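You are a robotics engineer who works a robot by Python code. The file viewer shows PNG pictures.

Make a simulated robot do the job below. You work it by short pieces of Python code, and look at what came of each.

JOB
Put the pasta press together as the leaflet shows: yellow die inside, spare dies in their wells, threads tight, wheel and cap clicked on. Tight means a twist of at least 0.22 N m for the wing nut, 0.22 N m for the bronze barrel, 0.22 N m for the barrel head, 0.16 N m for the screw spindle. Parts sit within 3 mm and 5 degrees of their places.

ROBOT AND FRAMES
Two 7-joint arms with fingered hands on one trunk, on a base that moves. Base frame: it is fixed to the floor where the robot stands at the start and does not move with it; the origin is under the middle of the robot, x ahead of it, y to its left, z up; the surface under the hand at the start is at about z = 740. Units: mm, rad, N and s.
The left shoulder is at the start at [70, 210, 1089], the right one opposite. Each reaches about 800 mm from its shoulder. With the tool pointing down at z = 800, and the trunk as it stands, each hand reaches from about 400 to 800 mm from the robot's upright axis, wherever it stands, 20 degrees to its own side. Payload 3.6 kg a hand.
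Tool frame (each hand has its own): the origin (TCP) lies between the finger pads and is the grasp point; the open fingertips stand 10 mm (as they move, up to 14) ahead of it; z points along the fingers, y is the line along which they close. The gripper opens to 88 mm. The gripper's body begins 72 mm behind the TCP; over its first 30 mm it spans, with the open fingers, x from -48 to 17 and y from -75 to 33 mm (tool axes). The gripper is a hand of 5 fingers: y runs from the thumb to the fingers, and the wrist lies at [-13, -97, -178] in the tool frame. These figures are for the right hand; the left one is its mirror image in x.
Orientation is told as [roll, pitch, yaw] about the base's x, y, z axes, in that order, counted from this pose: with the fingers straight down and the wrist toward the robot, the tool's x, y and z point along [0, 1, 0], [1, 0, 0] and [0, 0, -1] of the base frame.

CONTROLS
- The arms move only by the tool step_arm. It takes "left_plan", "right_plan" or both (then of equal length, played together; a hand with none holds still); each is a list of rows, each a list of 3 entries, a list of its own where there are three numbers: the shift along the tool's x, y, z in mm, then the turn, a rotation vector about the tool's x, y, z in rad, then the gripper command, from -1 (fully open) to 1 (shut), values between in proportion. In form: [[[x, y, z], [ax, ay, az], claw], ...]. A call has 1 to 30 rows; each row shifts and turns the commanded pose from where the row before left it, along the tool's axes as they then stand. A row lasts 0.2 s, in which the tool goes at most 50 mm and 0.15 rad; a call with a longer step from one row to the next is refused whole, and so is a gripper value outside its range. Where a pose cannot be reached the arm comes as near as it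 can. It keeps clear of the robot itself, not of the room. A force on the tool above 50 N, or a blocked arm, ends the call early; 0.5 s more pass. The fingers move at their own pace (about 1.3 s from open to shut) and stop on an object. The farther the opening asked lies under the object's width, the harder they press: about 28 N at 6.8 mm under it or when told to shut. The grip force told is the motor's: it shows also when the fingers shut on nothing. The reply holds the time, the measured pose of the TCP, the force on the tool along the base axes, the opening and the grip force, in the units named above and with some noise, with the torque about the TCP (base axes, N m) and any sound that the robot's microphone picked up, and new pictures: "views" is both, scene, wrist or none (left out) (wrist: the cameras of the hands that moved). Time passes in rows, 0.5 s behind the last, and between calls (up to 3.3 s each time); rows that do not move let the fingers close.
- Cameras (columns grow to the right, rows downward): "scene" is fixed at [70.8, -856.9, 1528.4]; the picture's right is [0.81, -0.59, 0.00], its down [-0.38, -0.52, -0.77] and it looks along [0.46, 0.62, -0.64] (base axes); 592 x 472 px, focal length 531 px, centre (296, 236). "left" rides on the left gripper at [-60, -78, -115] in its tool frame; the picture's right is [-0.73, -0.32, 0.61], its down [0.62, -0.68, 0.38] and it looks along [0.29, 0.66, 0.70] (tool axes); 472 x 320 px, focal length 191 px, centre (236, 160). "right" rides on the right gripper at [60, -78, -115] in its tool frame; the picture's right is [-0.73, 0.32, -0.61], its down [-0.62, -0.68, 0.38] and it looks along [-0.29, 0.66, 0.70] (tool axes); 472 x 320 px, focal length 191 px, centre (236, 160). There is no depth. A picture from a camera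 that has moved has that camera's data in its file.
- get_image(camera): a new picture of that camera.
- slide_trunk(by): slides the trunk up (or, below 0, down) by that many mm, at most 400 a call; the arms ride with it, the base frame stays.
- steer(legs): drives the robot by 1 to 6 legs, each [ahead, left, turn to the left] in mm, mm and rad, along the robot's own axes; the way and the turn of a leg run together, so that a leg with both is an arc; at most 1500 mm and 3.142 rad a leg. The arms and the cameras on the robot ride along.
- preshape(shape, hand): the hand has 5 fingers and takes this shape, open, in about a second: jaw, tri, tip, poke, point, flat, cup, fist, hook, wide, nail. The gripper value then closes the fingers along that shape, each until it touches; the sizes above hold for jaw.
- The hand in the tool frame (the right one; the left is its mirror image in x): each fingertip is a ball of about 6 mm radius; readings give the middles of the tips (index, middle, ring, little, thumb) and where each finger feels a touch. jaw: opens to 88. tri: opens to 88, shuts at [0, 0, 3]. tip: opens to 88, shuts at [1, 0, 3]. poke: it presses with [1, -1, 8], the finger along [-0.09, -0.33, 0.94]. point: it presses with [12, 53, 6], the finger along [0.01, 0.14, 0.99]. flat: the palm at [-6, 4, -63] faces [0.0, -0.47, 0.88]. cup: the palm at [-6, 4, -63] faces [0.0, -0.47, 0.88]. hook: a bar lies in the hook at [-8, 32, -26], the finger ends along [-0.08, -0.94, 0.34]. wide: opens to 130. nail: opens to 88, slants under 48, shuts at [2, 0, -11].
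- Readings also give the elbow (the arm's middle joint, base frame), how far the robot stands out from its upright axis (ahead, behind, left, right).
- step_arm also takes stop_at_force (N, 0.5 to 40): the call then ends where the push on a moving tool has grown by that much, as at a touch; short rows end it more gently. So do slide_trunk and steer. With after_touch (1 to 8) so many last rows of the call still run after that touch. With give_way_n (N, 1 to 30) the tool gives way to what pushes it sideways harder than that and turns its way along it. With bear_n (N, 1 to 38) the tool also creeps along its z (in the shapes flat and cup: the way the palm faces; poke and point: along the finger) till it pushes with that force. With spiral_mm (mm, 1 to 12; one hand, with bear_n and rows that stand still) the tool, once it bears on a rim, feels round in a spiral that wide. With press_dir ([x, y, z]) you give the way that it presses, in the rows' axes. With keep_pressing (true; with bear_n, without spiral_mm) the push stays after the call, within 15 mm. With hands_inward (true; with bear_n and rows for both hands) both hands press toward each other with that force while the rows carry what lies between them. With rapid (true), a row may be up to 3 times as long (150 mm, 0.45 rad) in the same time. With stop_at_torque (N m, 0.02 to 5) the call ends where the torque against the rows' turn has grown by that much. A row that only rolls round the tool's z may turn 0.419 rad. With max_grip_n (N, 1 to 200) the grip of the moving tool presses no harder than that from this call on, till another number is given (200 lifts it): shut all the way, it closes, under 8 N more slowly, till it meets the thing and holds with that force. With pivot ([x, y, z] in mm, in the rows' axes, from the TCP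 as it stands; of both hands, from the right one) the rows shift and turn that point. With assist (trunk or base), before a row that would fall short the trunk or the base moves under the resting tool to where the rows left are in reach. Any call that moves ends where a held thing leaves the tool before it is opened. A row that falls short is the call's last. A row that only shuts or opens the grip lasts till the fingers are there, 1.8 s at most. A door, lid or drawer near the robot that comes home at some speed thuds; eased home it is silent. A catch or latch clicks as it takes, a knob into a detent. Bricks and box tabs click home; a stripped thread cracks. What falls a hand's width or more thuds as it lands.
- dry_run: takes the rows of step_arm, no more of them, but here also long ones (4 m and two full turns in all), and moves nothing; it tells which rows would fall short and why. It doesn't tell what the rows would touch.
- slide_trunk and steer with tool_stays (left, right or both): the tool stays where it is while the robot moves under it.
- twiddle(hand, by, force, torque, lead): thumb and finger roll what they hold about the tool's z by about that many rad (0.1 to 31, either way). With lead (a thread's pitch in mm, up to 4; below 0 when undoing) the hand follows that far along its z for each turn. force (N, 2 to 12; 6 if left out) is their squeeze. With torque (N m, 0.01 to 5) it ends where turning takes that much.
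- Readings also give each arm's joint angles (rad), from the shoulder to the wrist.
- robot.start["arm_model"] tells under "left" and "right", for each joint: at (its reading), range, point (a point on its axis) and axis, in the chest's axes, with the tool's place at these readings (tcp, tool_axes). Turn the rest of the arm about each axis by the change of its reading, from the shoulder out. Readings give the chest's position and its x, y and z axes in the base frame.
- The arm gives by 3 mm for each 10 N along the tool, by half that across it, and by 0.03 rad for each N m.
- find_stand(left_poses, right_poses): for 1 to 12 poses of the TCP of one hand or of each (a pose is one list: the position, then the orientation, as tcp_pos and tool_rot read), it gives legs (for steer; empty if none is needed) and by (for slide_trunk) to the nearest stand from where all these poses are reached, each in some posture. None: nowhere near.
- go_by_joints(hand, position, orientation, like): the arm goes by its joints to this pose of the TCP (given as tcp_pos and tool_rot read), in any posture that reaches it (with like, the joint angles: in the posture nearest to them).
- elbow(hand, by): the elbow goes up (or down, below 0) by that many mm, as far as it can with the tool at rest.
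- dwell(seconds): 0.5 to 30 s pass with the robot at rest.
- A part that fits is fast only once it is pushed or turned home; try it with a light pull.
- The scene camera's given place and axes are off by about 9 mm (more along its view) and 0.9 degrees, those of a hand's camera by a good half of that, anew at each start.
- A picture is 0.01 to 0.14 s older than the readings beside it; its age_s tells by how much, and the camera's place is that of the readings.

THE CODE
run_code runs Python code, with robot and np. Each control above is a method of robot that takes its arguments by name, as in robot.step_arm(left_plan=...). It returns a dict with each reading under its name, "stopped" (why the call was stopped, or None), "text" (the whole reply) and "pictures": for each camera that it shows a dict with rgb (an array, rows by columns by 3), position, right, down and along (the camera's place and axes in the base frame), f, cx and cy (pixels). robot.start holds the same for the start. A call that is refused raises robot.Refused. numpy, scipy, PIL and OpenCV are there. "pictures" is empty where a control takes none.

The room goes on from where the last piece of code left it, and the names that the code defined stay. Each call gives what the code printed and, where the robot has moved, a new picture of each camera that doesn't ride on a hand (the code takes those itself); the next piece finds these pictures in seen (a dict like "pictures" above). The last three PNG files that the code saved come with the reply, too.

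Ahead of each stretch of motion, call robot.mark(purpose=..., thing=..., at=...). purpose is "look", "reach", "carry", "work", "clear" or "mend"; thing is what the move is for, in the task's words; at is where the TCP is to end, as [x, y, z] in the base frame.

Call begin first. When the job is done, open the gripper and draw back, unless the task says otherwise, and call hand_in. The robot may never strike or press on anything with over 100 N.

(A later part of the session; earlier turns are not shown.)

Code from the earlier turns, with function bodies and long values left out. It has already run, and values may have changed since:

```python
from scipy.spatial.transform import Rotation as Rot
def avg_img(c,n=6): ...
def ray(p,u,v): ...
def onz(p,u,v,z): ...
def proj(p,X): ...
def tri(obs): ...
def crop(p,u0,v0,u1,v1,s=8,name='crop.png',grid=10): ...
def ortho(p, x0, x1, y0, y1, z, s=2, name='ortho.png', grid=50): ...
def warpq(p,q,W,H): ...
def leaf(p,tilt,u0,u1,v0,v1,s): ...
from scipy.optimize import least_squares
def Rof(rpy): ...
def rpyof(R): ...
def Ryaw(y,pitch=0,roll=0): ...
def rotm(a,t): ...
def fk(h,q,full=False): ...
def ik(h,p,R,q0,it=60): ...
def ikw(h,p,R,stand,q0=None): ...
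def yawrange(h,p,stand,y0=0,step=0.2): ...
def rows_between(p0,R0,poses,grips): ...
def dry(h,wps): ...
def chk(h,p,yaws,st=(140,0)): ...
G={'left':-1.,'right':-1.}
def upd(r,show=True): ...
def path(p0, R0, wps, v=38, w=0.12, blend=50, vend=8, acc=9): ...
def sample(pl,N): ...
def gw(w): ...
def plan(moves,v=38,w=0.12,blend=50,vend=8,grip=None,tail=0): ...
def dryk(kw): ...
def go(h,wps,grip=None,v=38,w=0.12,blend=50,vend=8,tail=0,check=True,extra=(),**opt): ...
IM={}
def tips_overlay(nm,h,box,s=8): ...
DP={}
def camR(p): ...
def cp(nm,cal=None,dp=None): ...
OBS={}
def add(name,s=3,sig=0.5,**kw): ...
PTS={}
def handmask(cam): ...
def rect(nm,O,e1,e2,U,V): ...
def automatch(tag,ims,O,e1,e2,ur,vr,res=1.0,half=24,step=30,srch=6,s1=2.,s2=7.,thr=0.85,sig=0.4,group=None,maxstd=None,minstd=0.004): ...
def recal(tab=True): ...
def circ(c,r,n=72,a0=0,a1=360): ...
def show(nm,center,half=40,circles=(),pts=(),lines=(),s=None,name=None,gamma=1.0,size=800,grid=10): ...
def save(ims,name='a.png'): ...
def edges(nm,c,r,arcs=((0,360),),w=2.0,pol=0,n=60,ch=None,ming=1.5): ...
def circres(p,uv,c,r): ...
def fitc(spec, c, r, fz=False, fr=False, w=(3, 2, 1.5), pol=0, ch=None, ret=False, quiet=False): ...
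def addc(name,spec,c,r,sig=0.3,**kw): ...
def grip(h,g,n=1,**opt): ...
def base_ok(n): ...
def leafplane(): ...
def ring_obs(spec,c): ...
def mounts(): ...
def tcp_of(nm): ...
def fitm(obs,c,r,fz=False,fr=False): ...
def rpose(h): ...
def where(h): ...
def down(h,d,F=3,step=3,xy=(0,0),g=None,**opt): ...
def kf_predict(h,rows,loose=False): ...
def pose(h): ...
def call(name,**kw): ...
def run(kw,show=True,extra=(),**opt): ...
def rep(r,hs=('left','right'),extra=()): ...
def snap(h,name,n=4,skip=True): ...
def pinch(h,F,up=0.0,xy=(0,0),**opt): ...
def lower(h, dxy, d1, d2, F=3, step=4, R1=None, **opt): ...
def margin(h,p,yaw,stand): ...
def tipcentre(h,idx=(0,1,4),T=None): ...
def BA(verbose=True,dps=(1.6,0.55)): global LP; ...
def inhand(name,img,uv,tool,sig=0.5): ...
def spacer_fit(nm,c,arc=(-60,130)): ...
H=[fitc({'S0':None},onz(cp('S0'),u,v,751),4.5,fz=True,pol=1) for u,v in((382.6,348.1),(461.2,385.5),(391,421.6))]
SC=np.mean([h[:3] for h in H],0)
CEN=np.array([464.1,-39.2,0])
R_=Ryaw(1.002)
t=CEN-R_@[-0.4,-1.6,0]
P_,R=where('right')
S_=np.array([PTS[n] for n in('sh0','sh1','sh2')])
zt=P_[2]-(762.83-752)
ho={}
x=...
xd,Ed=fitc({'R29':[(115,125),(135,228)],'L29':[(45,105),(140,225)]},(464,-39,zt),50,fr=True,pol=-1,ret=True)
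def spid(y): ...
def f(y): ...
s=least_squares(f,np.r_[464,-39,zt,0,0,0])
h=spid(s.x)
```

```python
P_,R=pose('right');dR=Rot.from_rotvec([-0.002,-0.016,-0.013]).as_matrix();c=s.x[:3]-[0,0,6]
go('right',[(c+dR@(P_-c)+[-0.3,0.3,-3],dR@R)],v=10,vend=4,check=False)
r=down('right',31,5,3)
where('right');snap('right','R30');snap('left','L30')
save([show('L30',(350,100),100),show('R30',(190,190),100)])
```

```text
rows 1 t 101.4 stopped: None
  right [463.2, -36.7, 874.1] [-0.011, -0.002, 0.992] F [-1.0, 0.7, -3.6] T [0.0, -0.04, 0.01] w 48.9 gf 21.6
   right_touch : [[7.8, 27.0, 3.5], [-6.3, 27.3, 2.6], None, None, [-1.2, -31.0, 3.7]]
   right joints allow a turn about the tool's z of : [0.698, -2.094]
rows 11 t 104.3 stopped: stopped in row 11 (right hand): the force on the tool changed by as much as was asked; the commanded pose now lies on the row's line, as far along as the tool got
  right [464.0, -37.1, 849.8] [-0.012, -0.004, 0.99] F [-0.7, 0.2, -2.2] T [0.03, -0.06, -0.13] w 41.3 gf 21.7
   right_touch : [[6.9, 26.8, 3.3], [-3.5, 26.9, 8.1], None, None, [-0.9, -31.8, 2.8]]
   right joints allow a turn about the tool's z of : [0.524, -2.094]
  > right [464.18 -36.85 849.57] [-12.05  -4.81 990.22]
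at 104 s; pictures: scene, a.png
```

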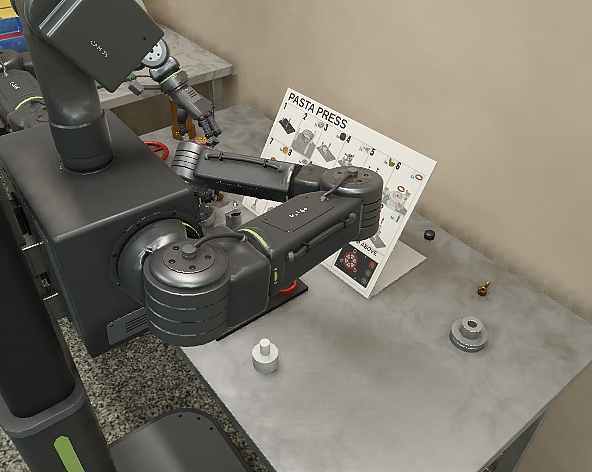

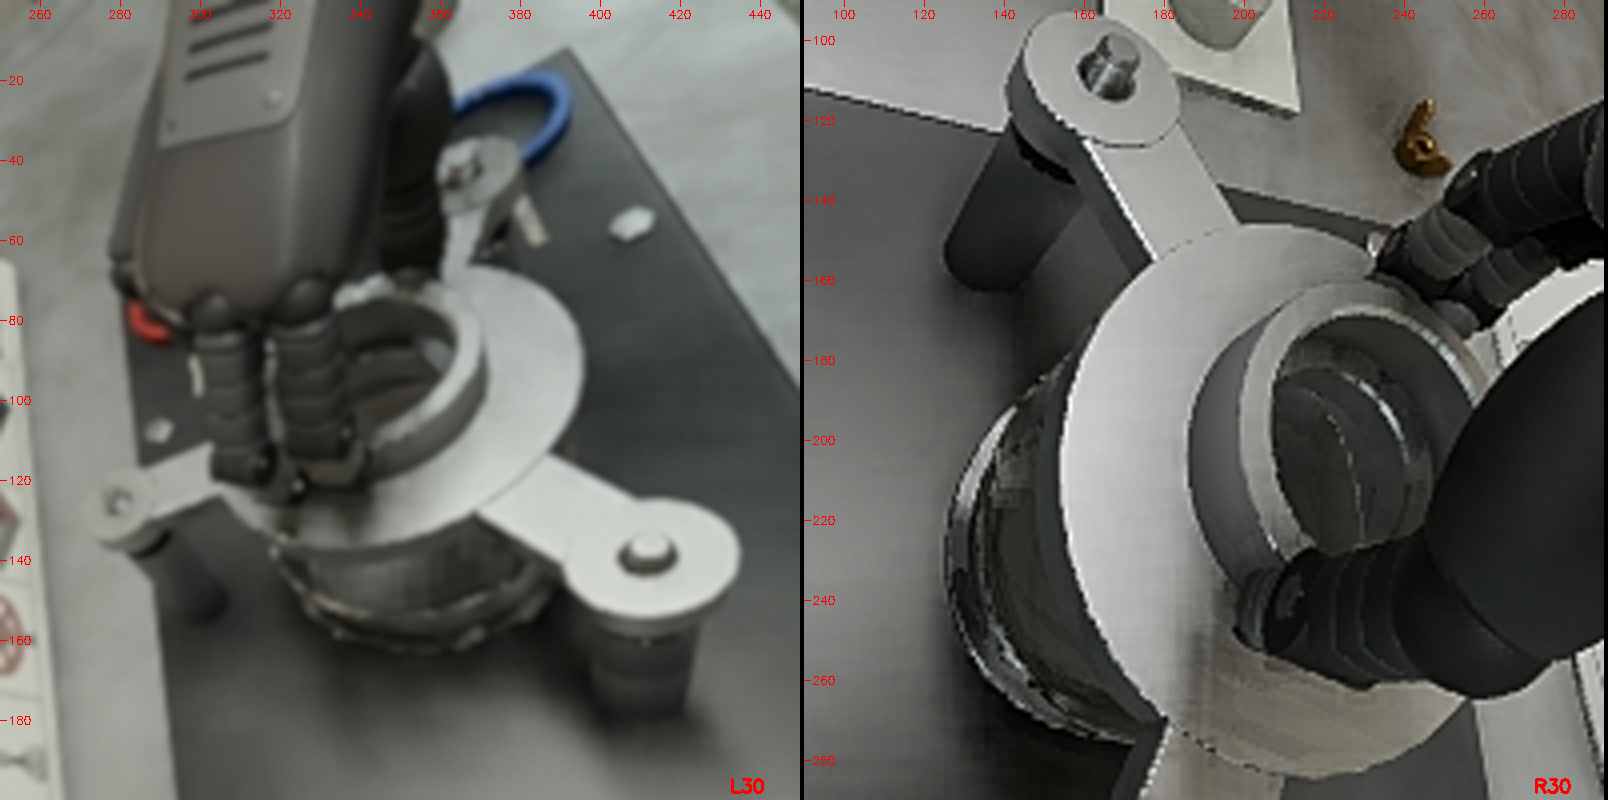

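```python
r=down('right',4,5,2)
robot.mark(purpose='clear',thing='spider (die holder)',at=[464,-38,910])
grip('right',gw(74))
P_,R=where('right');snap('right','R31');snap('left','L31')
xd=fitc({'R31':[(135,228)],'L31':[(45,105),(140,225)]},(464,-39,836),50,fr=True,pol=-1)
S_=np.array([PTS[n] for n in('sh0','sh1','sh2')])
cs=[((a[0],a[1],836),15) for a in S_]+[((a[0],a[1],846),3.1) for a in S_]
save([show('L31',(350,100),100,cs),show('R31',(190,190),100,cs)])
```

```text
rows 2 t 105.4 stopped: stopped in row 2 (right hand): the force on the tool changed by as much as was asked; the commanded pose now lies on the row's line, as far along as the tool got
  right [464.0, -36.9, 849.9] [-0.012, -0.004, 0.99] F [0.2, 1.0, -2.6] T [0.04, -0.03, -0.08] w 40.0 gf 22.2
   right_touch : [[7.3, 25.0, 2.9], [-3.8, 26.6, 7.9], None, None, [0.9, -32.3, 2.1]]
   right joints allow a turn about the tool's z of : [0.524, -2.094]
rows 1 t 107.0 stopped: None
  right [463.2, -38.3, 849.8] [-0.011, -0.002, 0.992] F [-0.1, 0.5, -0.4] T [-0.01, -0.01, -0.02] w 73.9 gf 0.0
   right_mean force : [-0.24, 0.19, -0.17]
   right joints allow a turn about the tool's z of : [0.524, -2.094]
  > right [463.41 -38.72 849.32] [-11.28  -2.68 991.86]
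circle [464.37 -41.06 836.26  50.  ] n 36 med 0.1
at 107 s; pictures: scene, a.png
```

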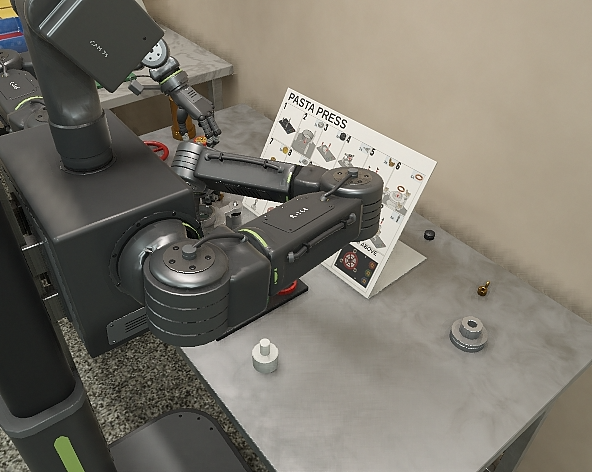

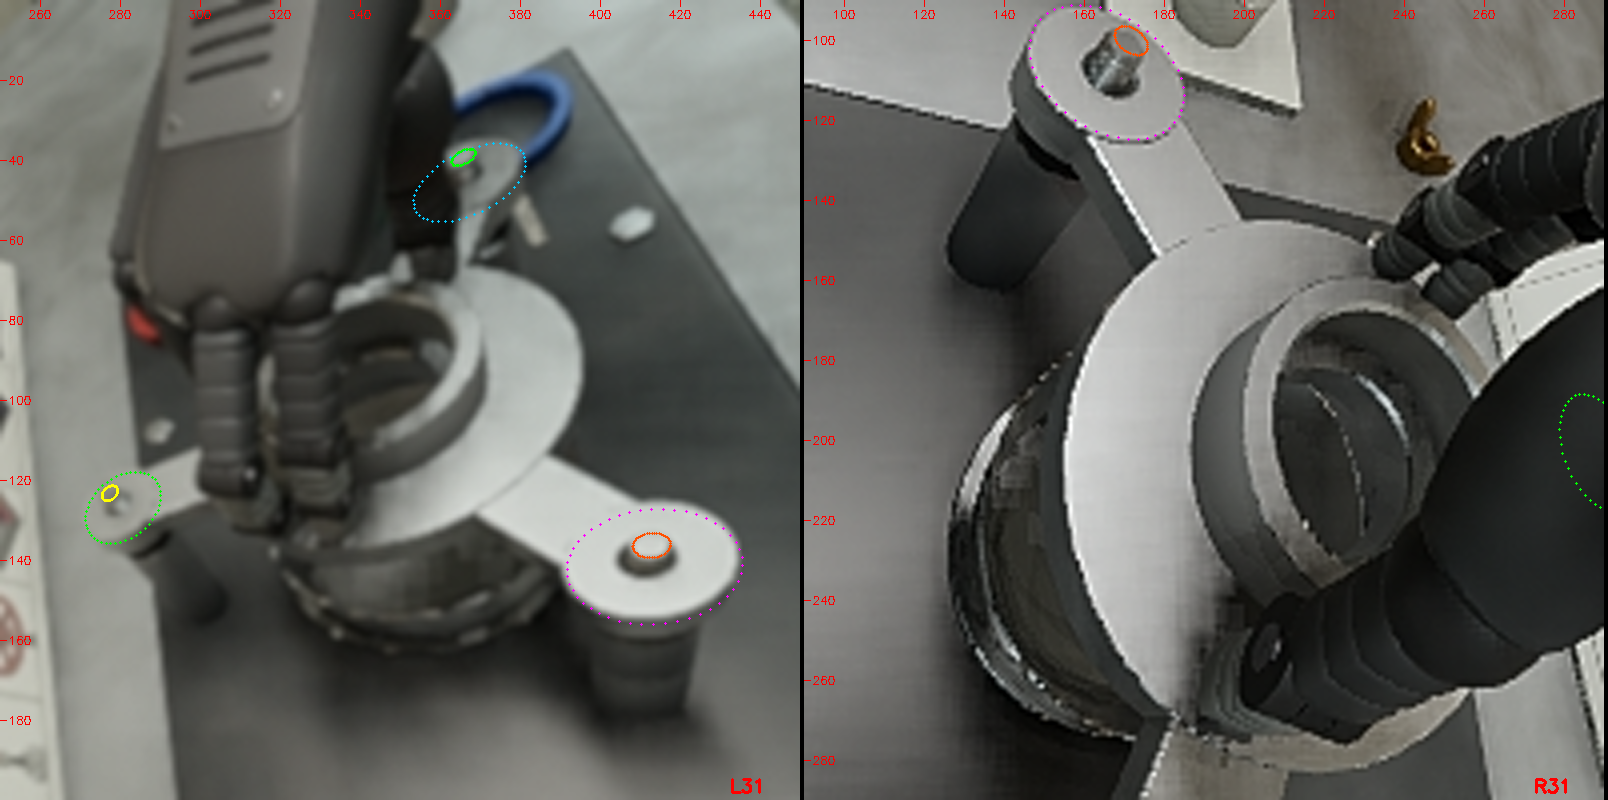

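```python
W1=tri([(cp('R29'),62.5,78.3),(cp('L5'),448,236.6),(cp('L14'),431.8,297.7),(cp('L16'),349,98.7)]);print(W1)
W2=tri([(cp('R20'),187.3,118.3),(cp('L17'),284.3,251),(cp('L1'),343.7,199.3),(cp('R29'),237.5,133.3)]);print(W2)
W3=tri([(cp('R22'),233.2,299.5),(cp('R17'),182.5,165),(cp('S0'),483.2,289.3)]);print(W3)
save([show('R29',W1[0],26,size=600,gamma=.6),show('L5',W1[0],30,size=600,gamma=.8),show('L14',W1[0],40,size=600,gamma=.8)])
save([show('R22',W3[0],30,size=600,gamma=.6),show('R27',W3[0],14,size=600,gamma=.6),show('R17',W3[0],14,size=600,gamma=.6)],'b.png')
save([show('R20',W2[0],16,size=600,gamma=.6),show('L17',W2[0],16,size=600,gamma=.6),show('R24',W1[0],16,size=600,gamma=.6)],'c.png')
```

```text
(array([341.95, 124.65, 750.72]), [array([1.2, 0.3]), array([-0.4, -0.3]), array([0.9, 0.2]), array([ 0.5, -0.2])])
(array([594.1 , 124.71, 750.82]), [array([-0. ,  0.1]), array([0.2, 0.2]), array([ 0.1, -0. ]), array([0.2, 0. ])])
(array([ 862.44, -476.84,  748.93]), [array([0.8, 0.4]), array([-0.1, -0.2]), array([-0.1,  0.2])])
at 107 s; pictures: a.png, b.png, c.png
```

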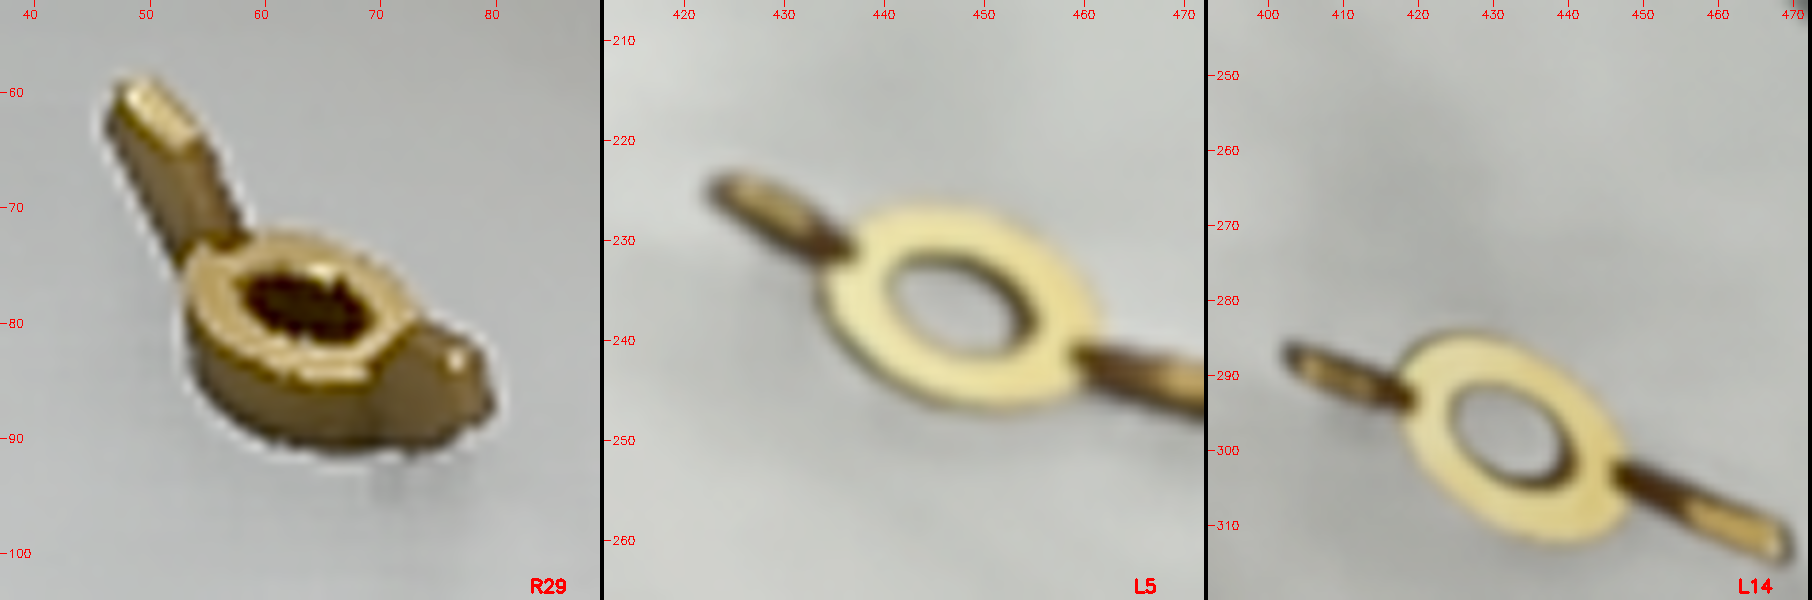

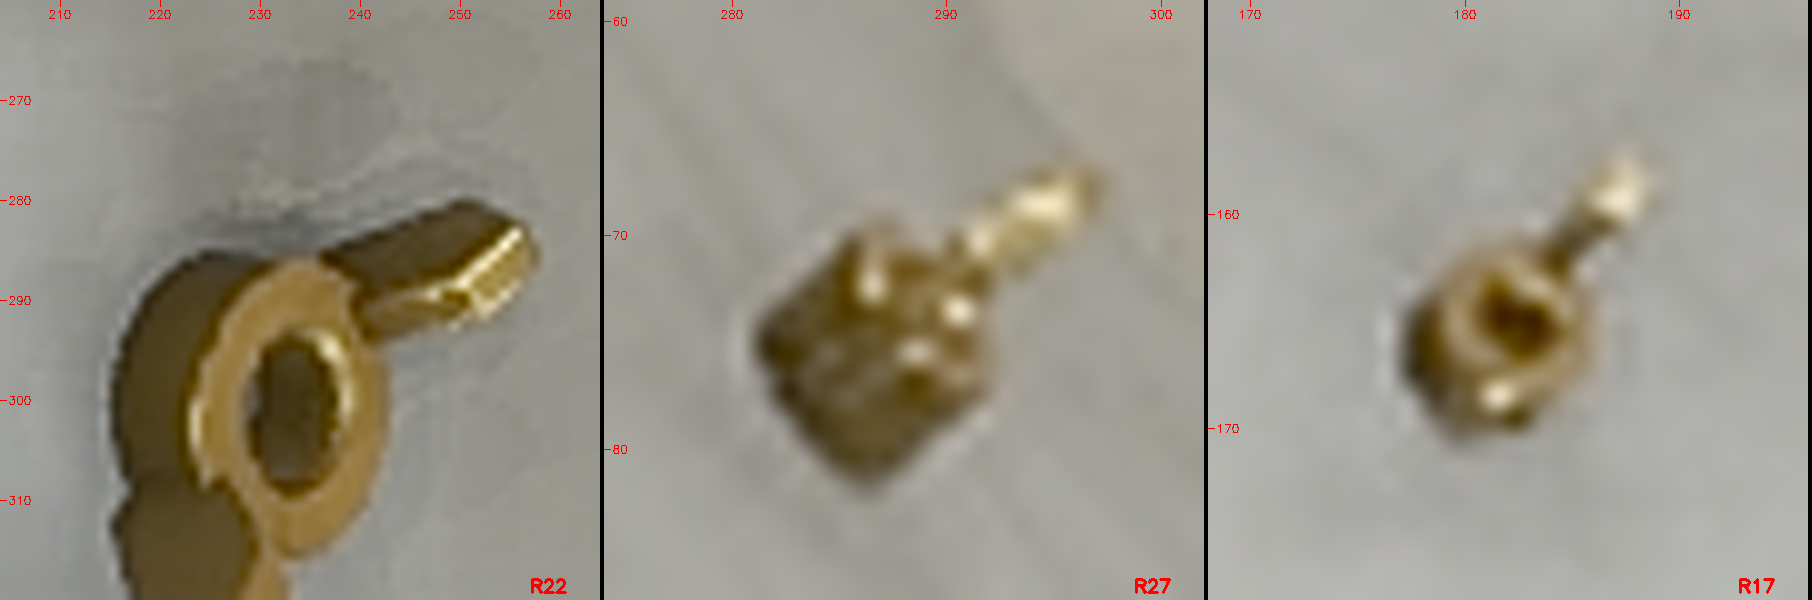

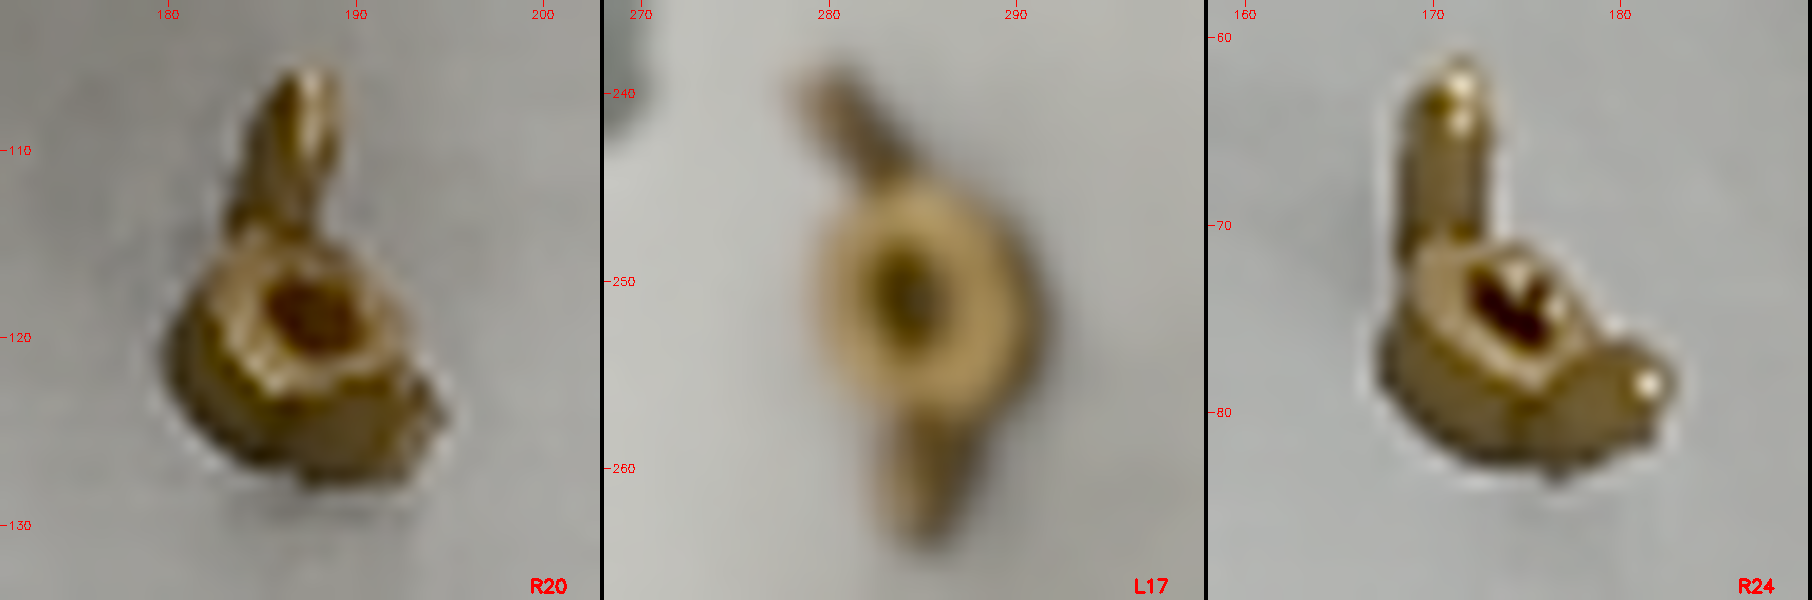

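```python
w1=W1[0];x=fitc({'L14':None,'L5':None},w1,10,fz=True,ch=(1,0,-1),pol=-1);w1=x[:3];xh=fitc({'L14':None,'L5':None},w1,5,fz=True,ch=(1,0,-1),pol=1)
def rel(X,c):
    d=X-c;return f'r {np.linalg.norm(d[:2]):.1f} ang {np.degrees(np.arctan2(d[1],d[0])):.1f} z {X[2]:.1f}'
# outer top corner of wings
for o in([('R29',49,59.8),('L14',467.5,312.5),('R24',171.5,62)],[('R29',52.8,64.3),('L14',456.5,308)],[('R29',78.5,84.5),('L14',405,287.5),('L5',425,224.5),('R24',182,78.5)]):
    X,e=tri([(cp(k),u,v) for k,u,v in o]);print(rel(X,w1),e)
print('L14 ends',[rel(onz(cp('L14'),u,v,757),w1) for u,v in((402,287),(470,314))])
for o in([('R20',188,106),('L17',284.5,263)],[('R20',194,124),('L17',278.6,239.5)]):
    X,e=tri([(cp(k),u,v) for k,u,v in o]);print('W2',rel(X,W2[0]),e)
w3=fitc({'R22':None},(862,-477,750),5,fz=True,pol=1)[:3]
for o in([('R22',256.6,284),('R17',188,158),('S0',488.3,282)],[('R22',250.5,290.5),('R27',292.5,69.5)]):
    X,e=tri([(cp(k),u,v) for k,u,v in o]);print('W3',rel(X,w3),e)
print([rel(onz(cp('R22'),u,v,750),w3) for u,v in((239.5,291),(228,311))])
```

```text
circle [342.3  124.77 750.72   9.  ] n 114 med 0.19
circle [342.21 124.7  750.72   4.35] n 120 med 0.2
r 16.6 ang 145.0 z 761.6 [array([0.3, 0.1]), array([ 0.1, -0.1]), array([-0.1, -0. ])]
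r 11.9 ang 146.6 z 760.2 [array([0.5, 0.1]), array([ 0.6, -0.2])]
r 16.9 ang -37.1 z 761.3 [array([-0.7, -0.4]), array([-0.3,  0.5]), array([-0.2, -0.2]), array([-0. ,  0.2])]
L14 ends ['r 18.6 ang -36.0 z 757.0', 'r 18.4 ang 142.5 z 757.0']
W2 r 16.1 ang 100.3 z 761.6 [array([-0.6, -0.1]), array([-0.6, -0.1])]
W2 r 16.4 ang -75.1 z 761.0 [array([-0.2, -0. ]), array([-0.2, -0. ])]
circle [ 860.81 -476.69  750.      4.52] n 59 med 0.35
W3 r 17.1 ang 3.1 z 761.0 [array([-0. ,  0.5]), array([-0.5, -0. ]), array([ 0.5, -0.1])]
W3 r 11.8 ang 4.0 z 757.0 [array([-1.7, -1.1]), array([0.8, 0.1])]
['r 8.4 ang 11.5 z 750.0', 'r 6.8 ang -167.7 z 750.0']
at 107 s; pictures: none, as the robot has not moved
```

```python
p,R=pose('right');R_=Ryaw(0.84);t=np.array([861,-476.7,0])-R_@[0.5,0,0]
robot.mark(purpose='reach',thing='wing nut',at=[t[0],t[1],751])
go('right',[(p+[0,0,55],R),((560,-200,900),Ryaw(0.85)),((640,-460,885),Ryaw(0.75)),(t+[-10,0,840],R_),(t+[0,0,795],R_)],blend=[25,60,90,30],vend=5)
r=call('preshape',shape='tip',hand='right');G['right']=-1;print(r['right_fingertips'])
where('right');snap('right','R32');snap('left','L32')
x=fitc({'R32':None},(861,-476.7,750),4.5,fz=True,pol=1)
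def wings(c,ang):
    u=np.array([np.cos(ang),np.sin(ang),0]);c=np.array(c[:3],float);L=[]
    for s_ in(1,-1):
        P=[c+s_*u*r_+[0,0,z] for r_,z in((8,0),(11.9,10),(16.6,11.3),(18.5,7),(9,-7))];L+=list(zip(P[:-1],P[1:]))
    return L
save([crop(IM['R32'],0,0,472,320,2.3,None,20),show('R32',x[:3],28,[(x[:3],x[3]),(x[:3],9),(x[:3]-[0,0,10],9)],lines=wings(x,np.radians(6)),gamma=.7,size=736)])
crop(IM['L32'],200,0,472,220,5,'b.png',20);
```

```text
rows 24 t 112.5 stopped: None
  right [862.7, -478.2, 795.6] [0.002, 0.003, 0.837] F [-0.3, 0.3, -0.1] T [-0.01, 0.0, 0.01] w 73.9 gf 0.1
   right joints allow a turn about the tool's z of : [2.094, -0.175]
[[1.3, 48.2, 1.7], [-8.9, -2.9, -35.8], [-20.4, -6.1, -47.2], [-29.9, -7.7, -52.1], [0.1, -50.2, 0.8]]
  > right [ 862.1  -478.01  795.13] [  1.33   2.17 837.64]
circle [ 860.47 -477.52  750.      4.66] n 56 med 0.12
at 114 s; pictures: scene, a.png, b.png
```

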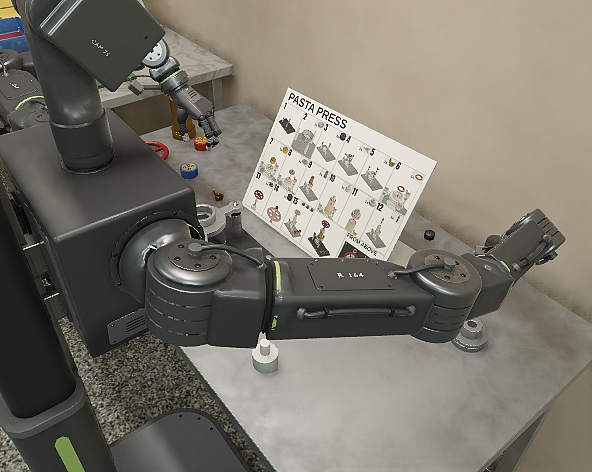

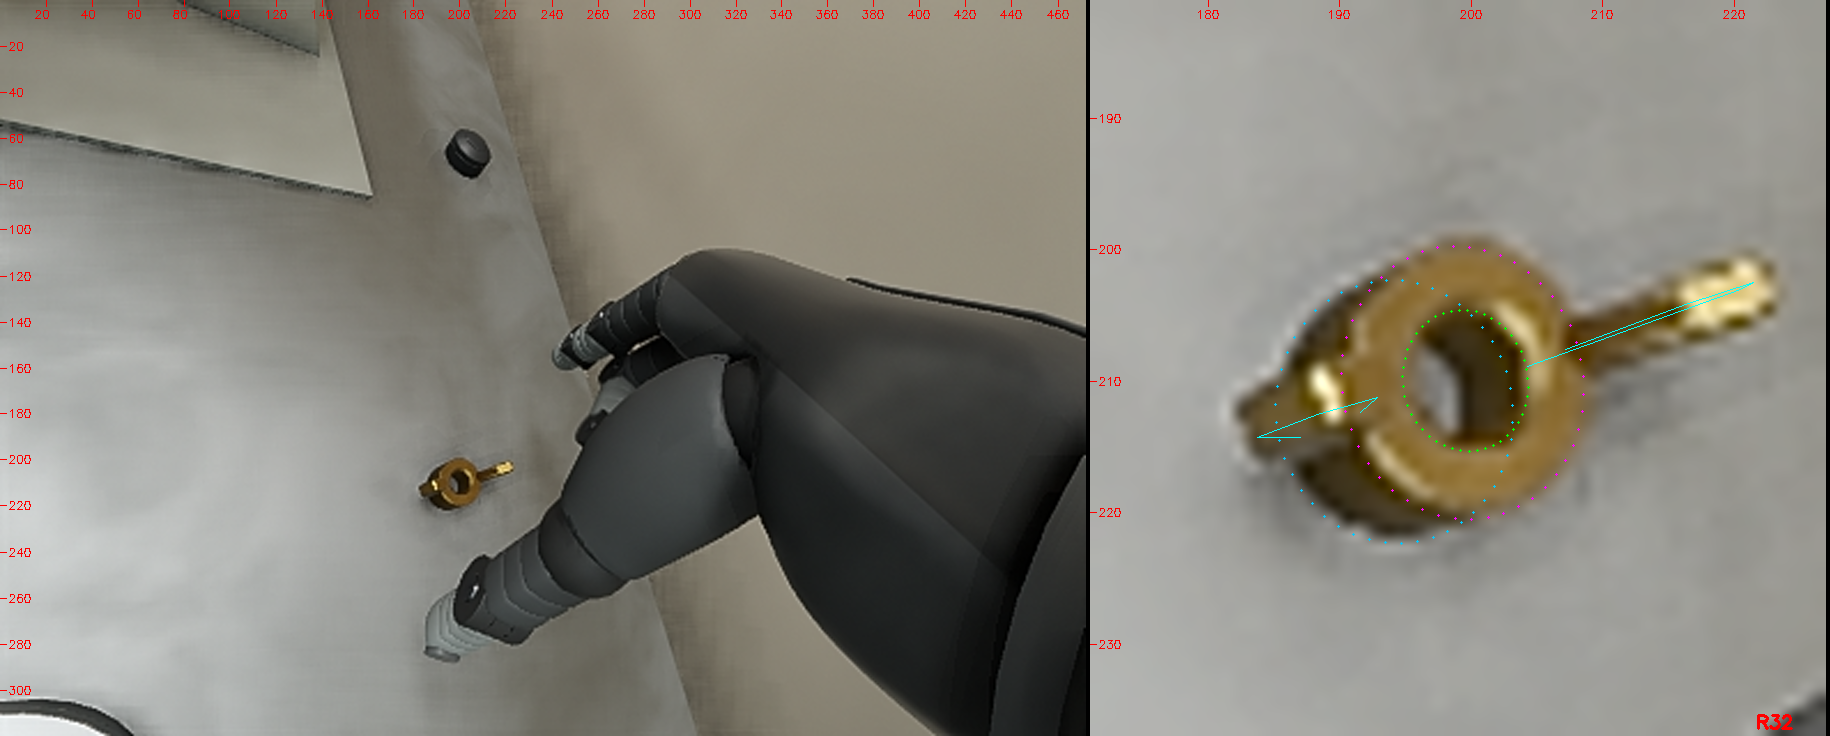

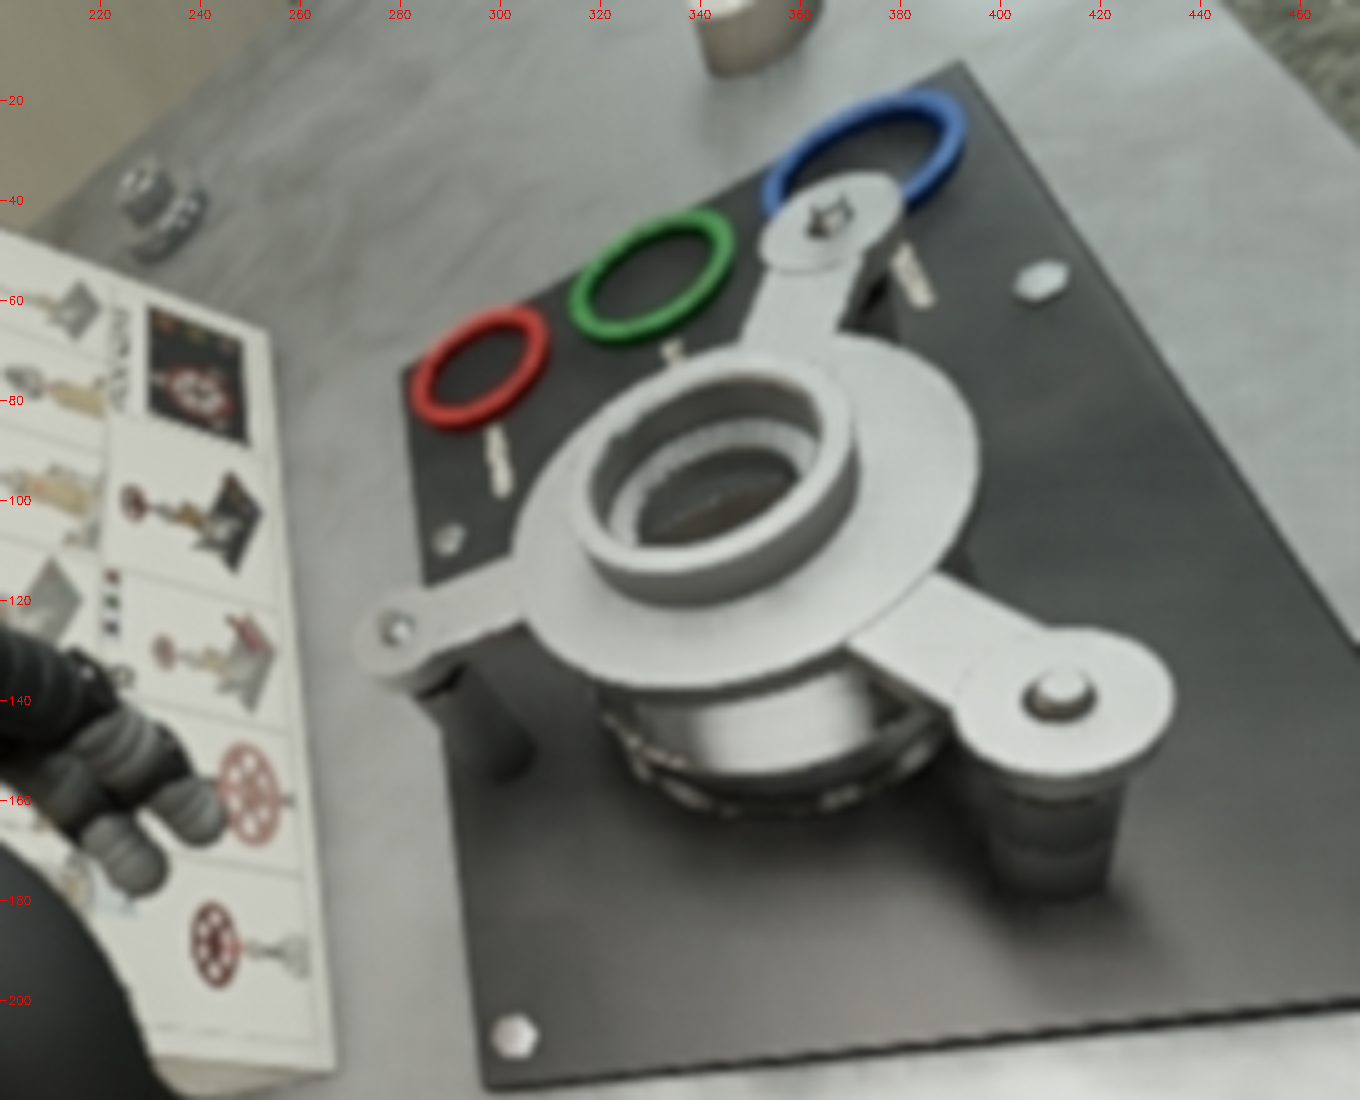

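```python
t=np.array([860.8,-477.4,0])-R_@[0.6,0,0]
go('right',[(t+[0,0,772],R_),(t+[0,0,755],R_)],grip=gw(32),v=10,vend=3,extra=('fingertips',))
p,R=pose('right');r=down('right',p[2]-750.8,2,2.5)
snap('right','R33')
r=pinch('right',10)
P_,R=where('right');snap('right','R34')
x=fitc({'R34':None},(860.8,-477.4,750),4.5,fz=True,pol=1);print(R.T@(x[:3]-P_))
save([show(k,(230,195),36,[(x[:3],x[3]),(x[:3],9),(x[:3]-[0,0,10],9)],lines=wings(x,np.radians(5)),gamma=.7) for k in('R33','R34')])
```

```text
rows 5 t 118.2 stopped: None
  right [860.2, -475.4, 756.1] [-0.006, -0.006, 0.843] F [0.2, -0.8, -0.4] T [-0.01, -0.04, 0.04] w 34.0 gf 0.1
   right_fingertips : [[0.3, 22.3, 2.4], [-8.1, -3.7, -40.4], [-20.4, -6.1, -47.2], [-29.9, -7.7, -52.1], [0.5, -23.0, 1.7]]
   right joints allow a turn about the tool's z of : [0.349, 0.0]
rows 2 t 119.2 stopped: None
  right [859.0, -476.5, 751.2] [-0.004, -0.006, 0.844] F [-0.2, -0.6, 0.7] T [0.02, 0.01, 0.0] w 34.0 gf 0.0
   right joints allow a turn about the tool's z of : [0.349, 0.0]
rows 1 t 120.9 stopped: None
  right [858.8, -476.8, 750.9] [-0.005, -0.006, 0.846] F [0.1, 0.9, 0.3] T [-0.02, -0.04, 0.0] w 15.4 gf 10.8
   right_mean force : [-0.09, -0.23, 0.06]
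   right_fingertips : [[0.6, 12.8, 3.1], [-8.2, -3.1, -42.8], [-21.4, -6.0, -48.6], [-30.1, -7.1, -54.0], [-0.2, -13.1, 1.8]]
   right_touch : [[-0.2, 8.7, 2.3], None, None, None, [-0.5, -8.8, 2.4]]
   right joints allow a turn about the tool's z of : [0.349, 0.0]
  > right [ 859.97 -476.41  751.3 ] [ -3.42  -4.67 843.37]
circle [ 860.97 -477.45  750.      4.3 ] n 49 med 0.19
[-1.44 -0.11  1.3 ]
at 121 s; pictures: scene, a.png
```

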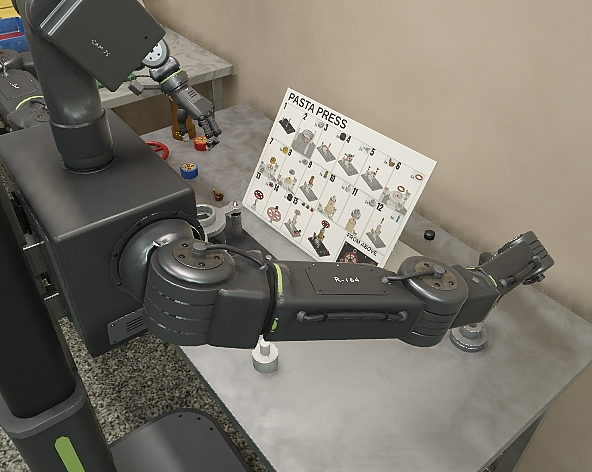

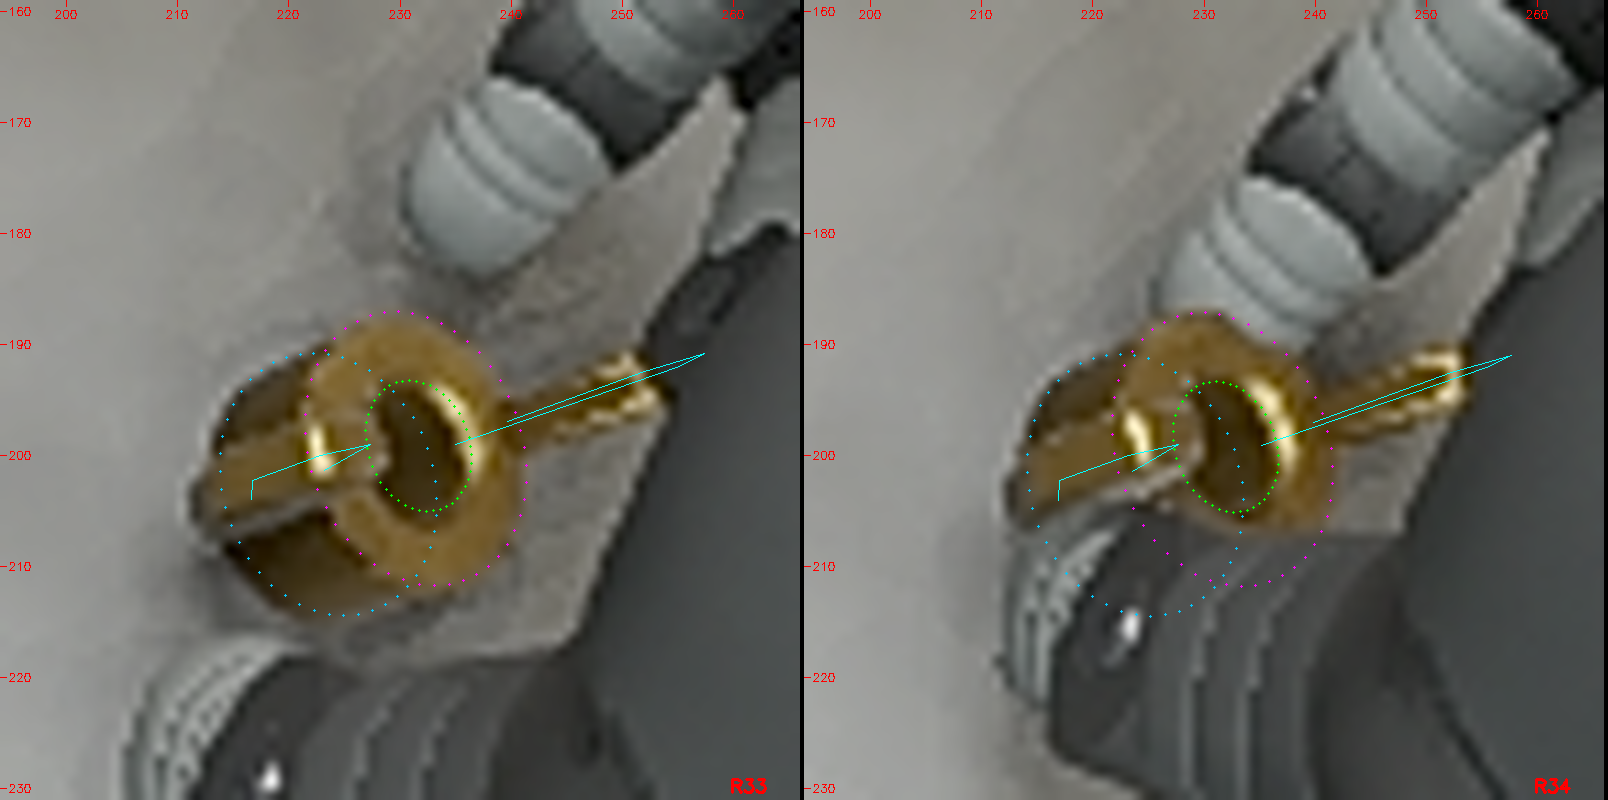

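```python
robot.mark(purpose='carry',thing='wing nut',at=[549,-37,857])
p,R=pose('right')
go('right',[(p+[-3,0,70],R),((670,-430,900),Ryaw(1.0))],blend=40)
snap('right','R35')
r=call('steer',legs=[[-140,200,0]]);rep(r);print(r['robot x, y, heading'],r['chest position'])
P_,R=where('right');where('left');snap('right','R36');snap('left','L36')
save([show(k,(230,195),36,gamma=.7,size=600) for k in('R34','R35','R36')])
S_=np.array([PTS[n] for n in('sh0','sh1','sh2')])
for y0,y1 in((2.3,-1.2),(2.1,-1.4),(2.0,-1.0)):
    t=S_[0]*[1,1,0]
    r=dry('right',[(t+[0,0,880],Ryaw(y0)),(t+[0,0,850],Ryaw(y0))]+[(t+[0,0,850],Ryaw(y)) for y in np.linspace(y0,y1,15)[1:]]);print(y0,y1,r['text'].split('\n')[0][:300])
```

```text
rows 11 t 123.6 stopped: None
  right [670.6, -429.3, 901.3] [0.002, -0.002, 0.996] F [-0.1, 0.5, -0.1] T [0.01, 0.0, -0.02] w 15.2 gf 9.9
   right_touch : [[0.2, 10.0, 2.9], None, None, None, [0.0, -8.6, 1.5]]
   right joints allow a turn about the tool's z of : [2.618, -1.396]
t 125.4 stopped: None
  left [407.4, 288.0, 934.8] [0.002, 0.001, -1.103] F [-0.5, -0.1, -0.2] T [0.01, -0.05, 0.02] w 48.1 gf 0.0
  right [535.5, -233.9, 899.7] [0.007, -0.001, 0.998] F [-0.5, 1.4, -1.2] T [0.01, 0.0, 0.02] w 15.2 gf 9.0
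   right_touch : [[0.5, 8.3, 3.1], None, None, None, [0.2, -9.0, 2.4]]
[40.4, -39.2, -0.001] [45.2, -43.0, 1088.8]
  > right [ 536.85 -233.95  899.25] [  6.88  -1.75 997.96]
  > left [407.54 287.67 934.75] [    2.14     0.14 -1103.41]
2.3 -1.2 every row is in reach
2.1 -1.4 every row is in reach
2.0 -1.0 every row is in reach
at 125 s; pictures: scene, a.png
```

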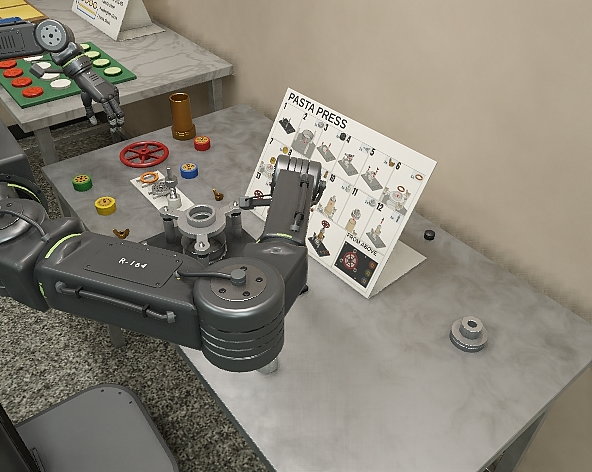

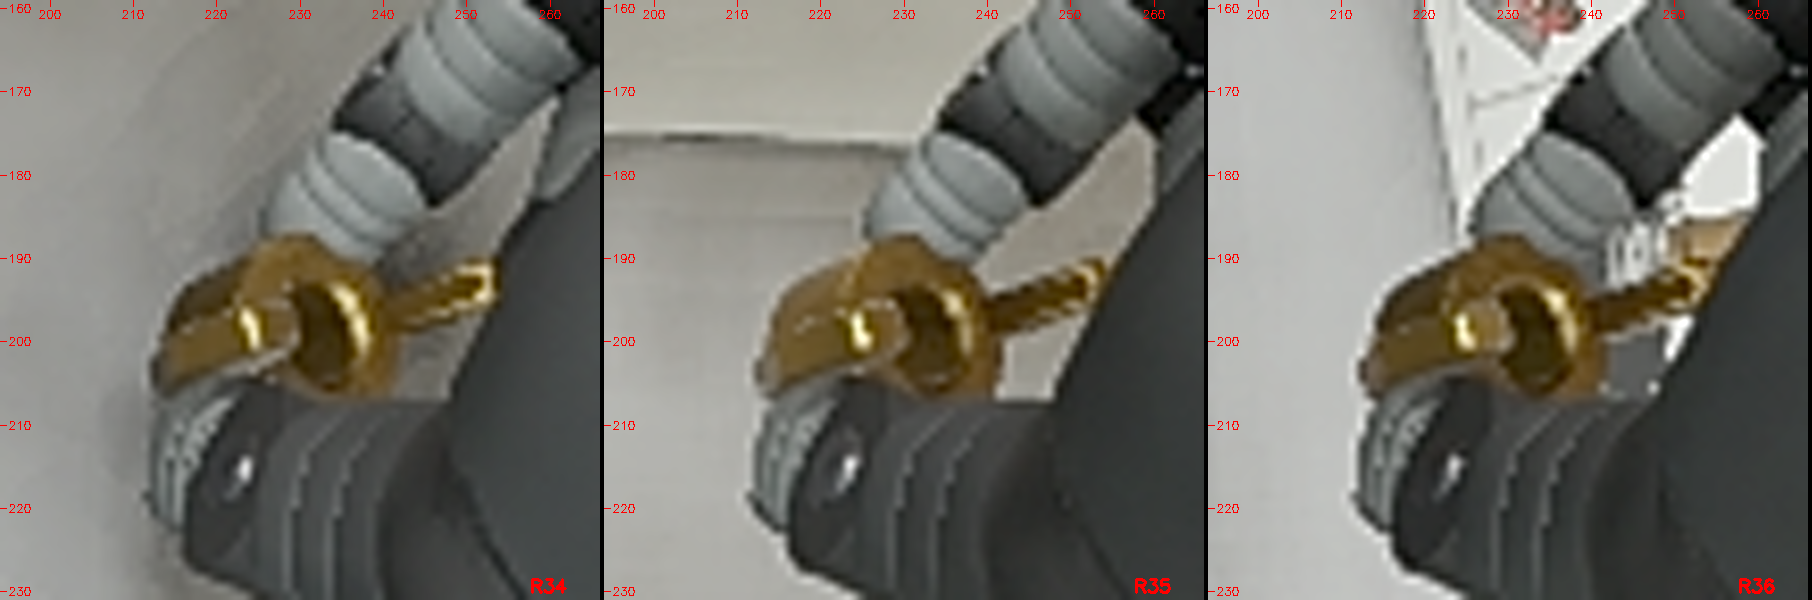

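```python
R_=Ryaw(2.1);t=S_[0]*[1,1,0]-R_@[-1.6,-0.1,0]
go('right',[(t+[0,-12,897],Ryaw(2.0)),(t+[0,0,880],R_)],blend=25,vend=5,w=0.14)
P_,R=where('right');snap('right','R37');snap('left','L37')
x=fitc({'R37':None},P_+R@[-1.6,-0.1,1.3],4.4,fz=True,pol=1);print(R.T@(x[:3]-P_))
xb=fitc({'R37':None},(S_[0][0],S_[0][1],836),15,fz=True,fr=True)
save([crop(IM['R37'],0,0,472,320,2.2,None,20),show('R37',(215,200),36,[((S_[0][0],S_[0][1],846),3.1),(xb[:3],15),(x[:3],9),(x[:3]-[0,0,10],9),(x[:3],x[3])],gamma=0.7)])
```

```text
rows 12 t 128.6 stopped: None
  right [543.7, -35.8, 879.3] [-0.003, 0.004, 2.104] F [-0.3, 0.0, 0.5] T [0.02, -0.02, -0.03] w 15.2 gf 10.1
   right_touch : [[-0.5, 9.1, 2.8], None, None, None, [-0.8, -9.0, 2.0]]
   right joints allow a turn about the tool's z of : [3.491, -0.349]
  > right [544.93 -35.48 880.19] [  -2.53    2.84 2102.3 ]
circle [546.65 -35.63 878.89   4.88] n 50 med 0.25
[-1.4  -1.01  1.3 ]
circle [550.18 -38.9  836.    15.  ] n 54 med 0.27
at 129 s; pictures: scene, a.png
```

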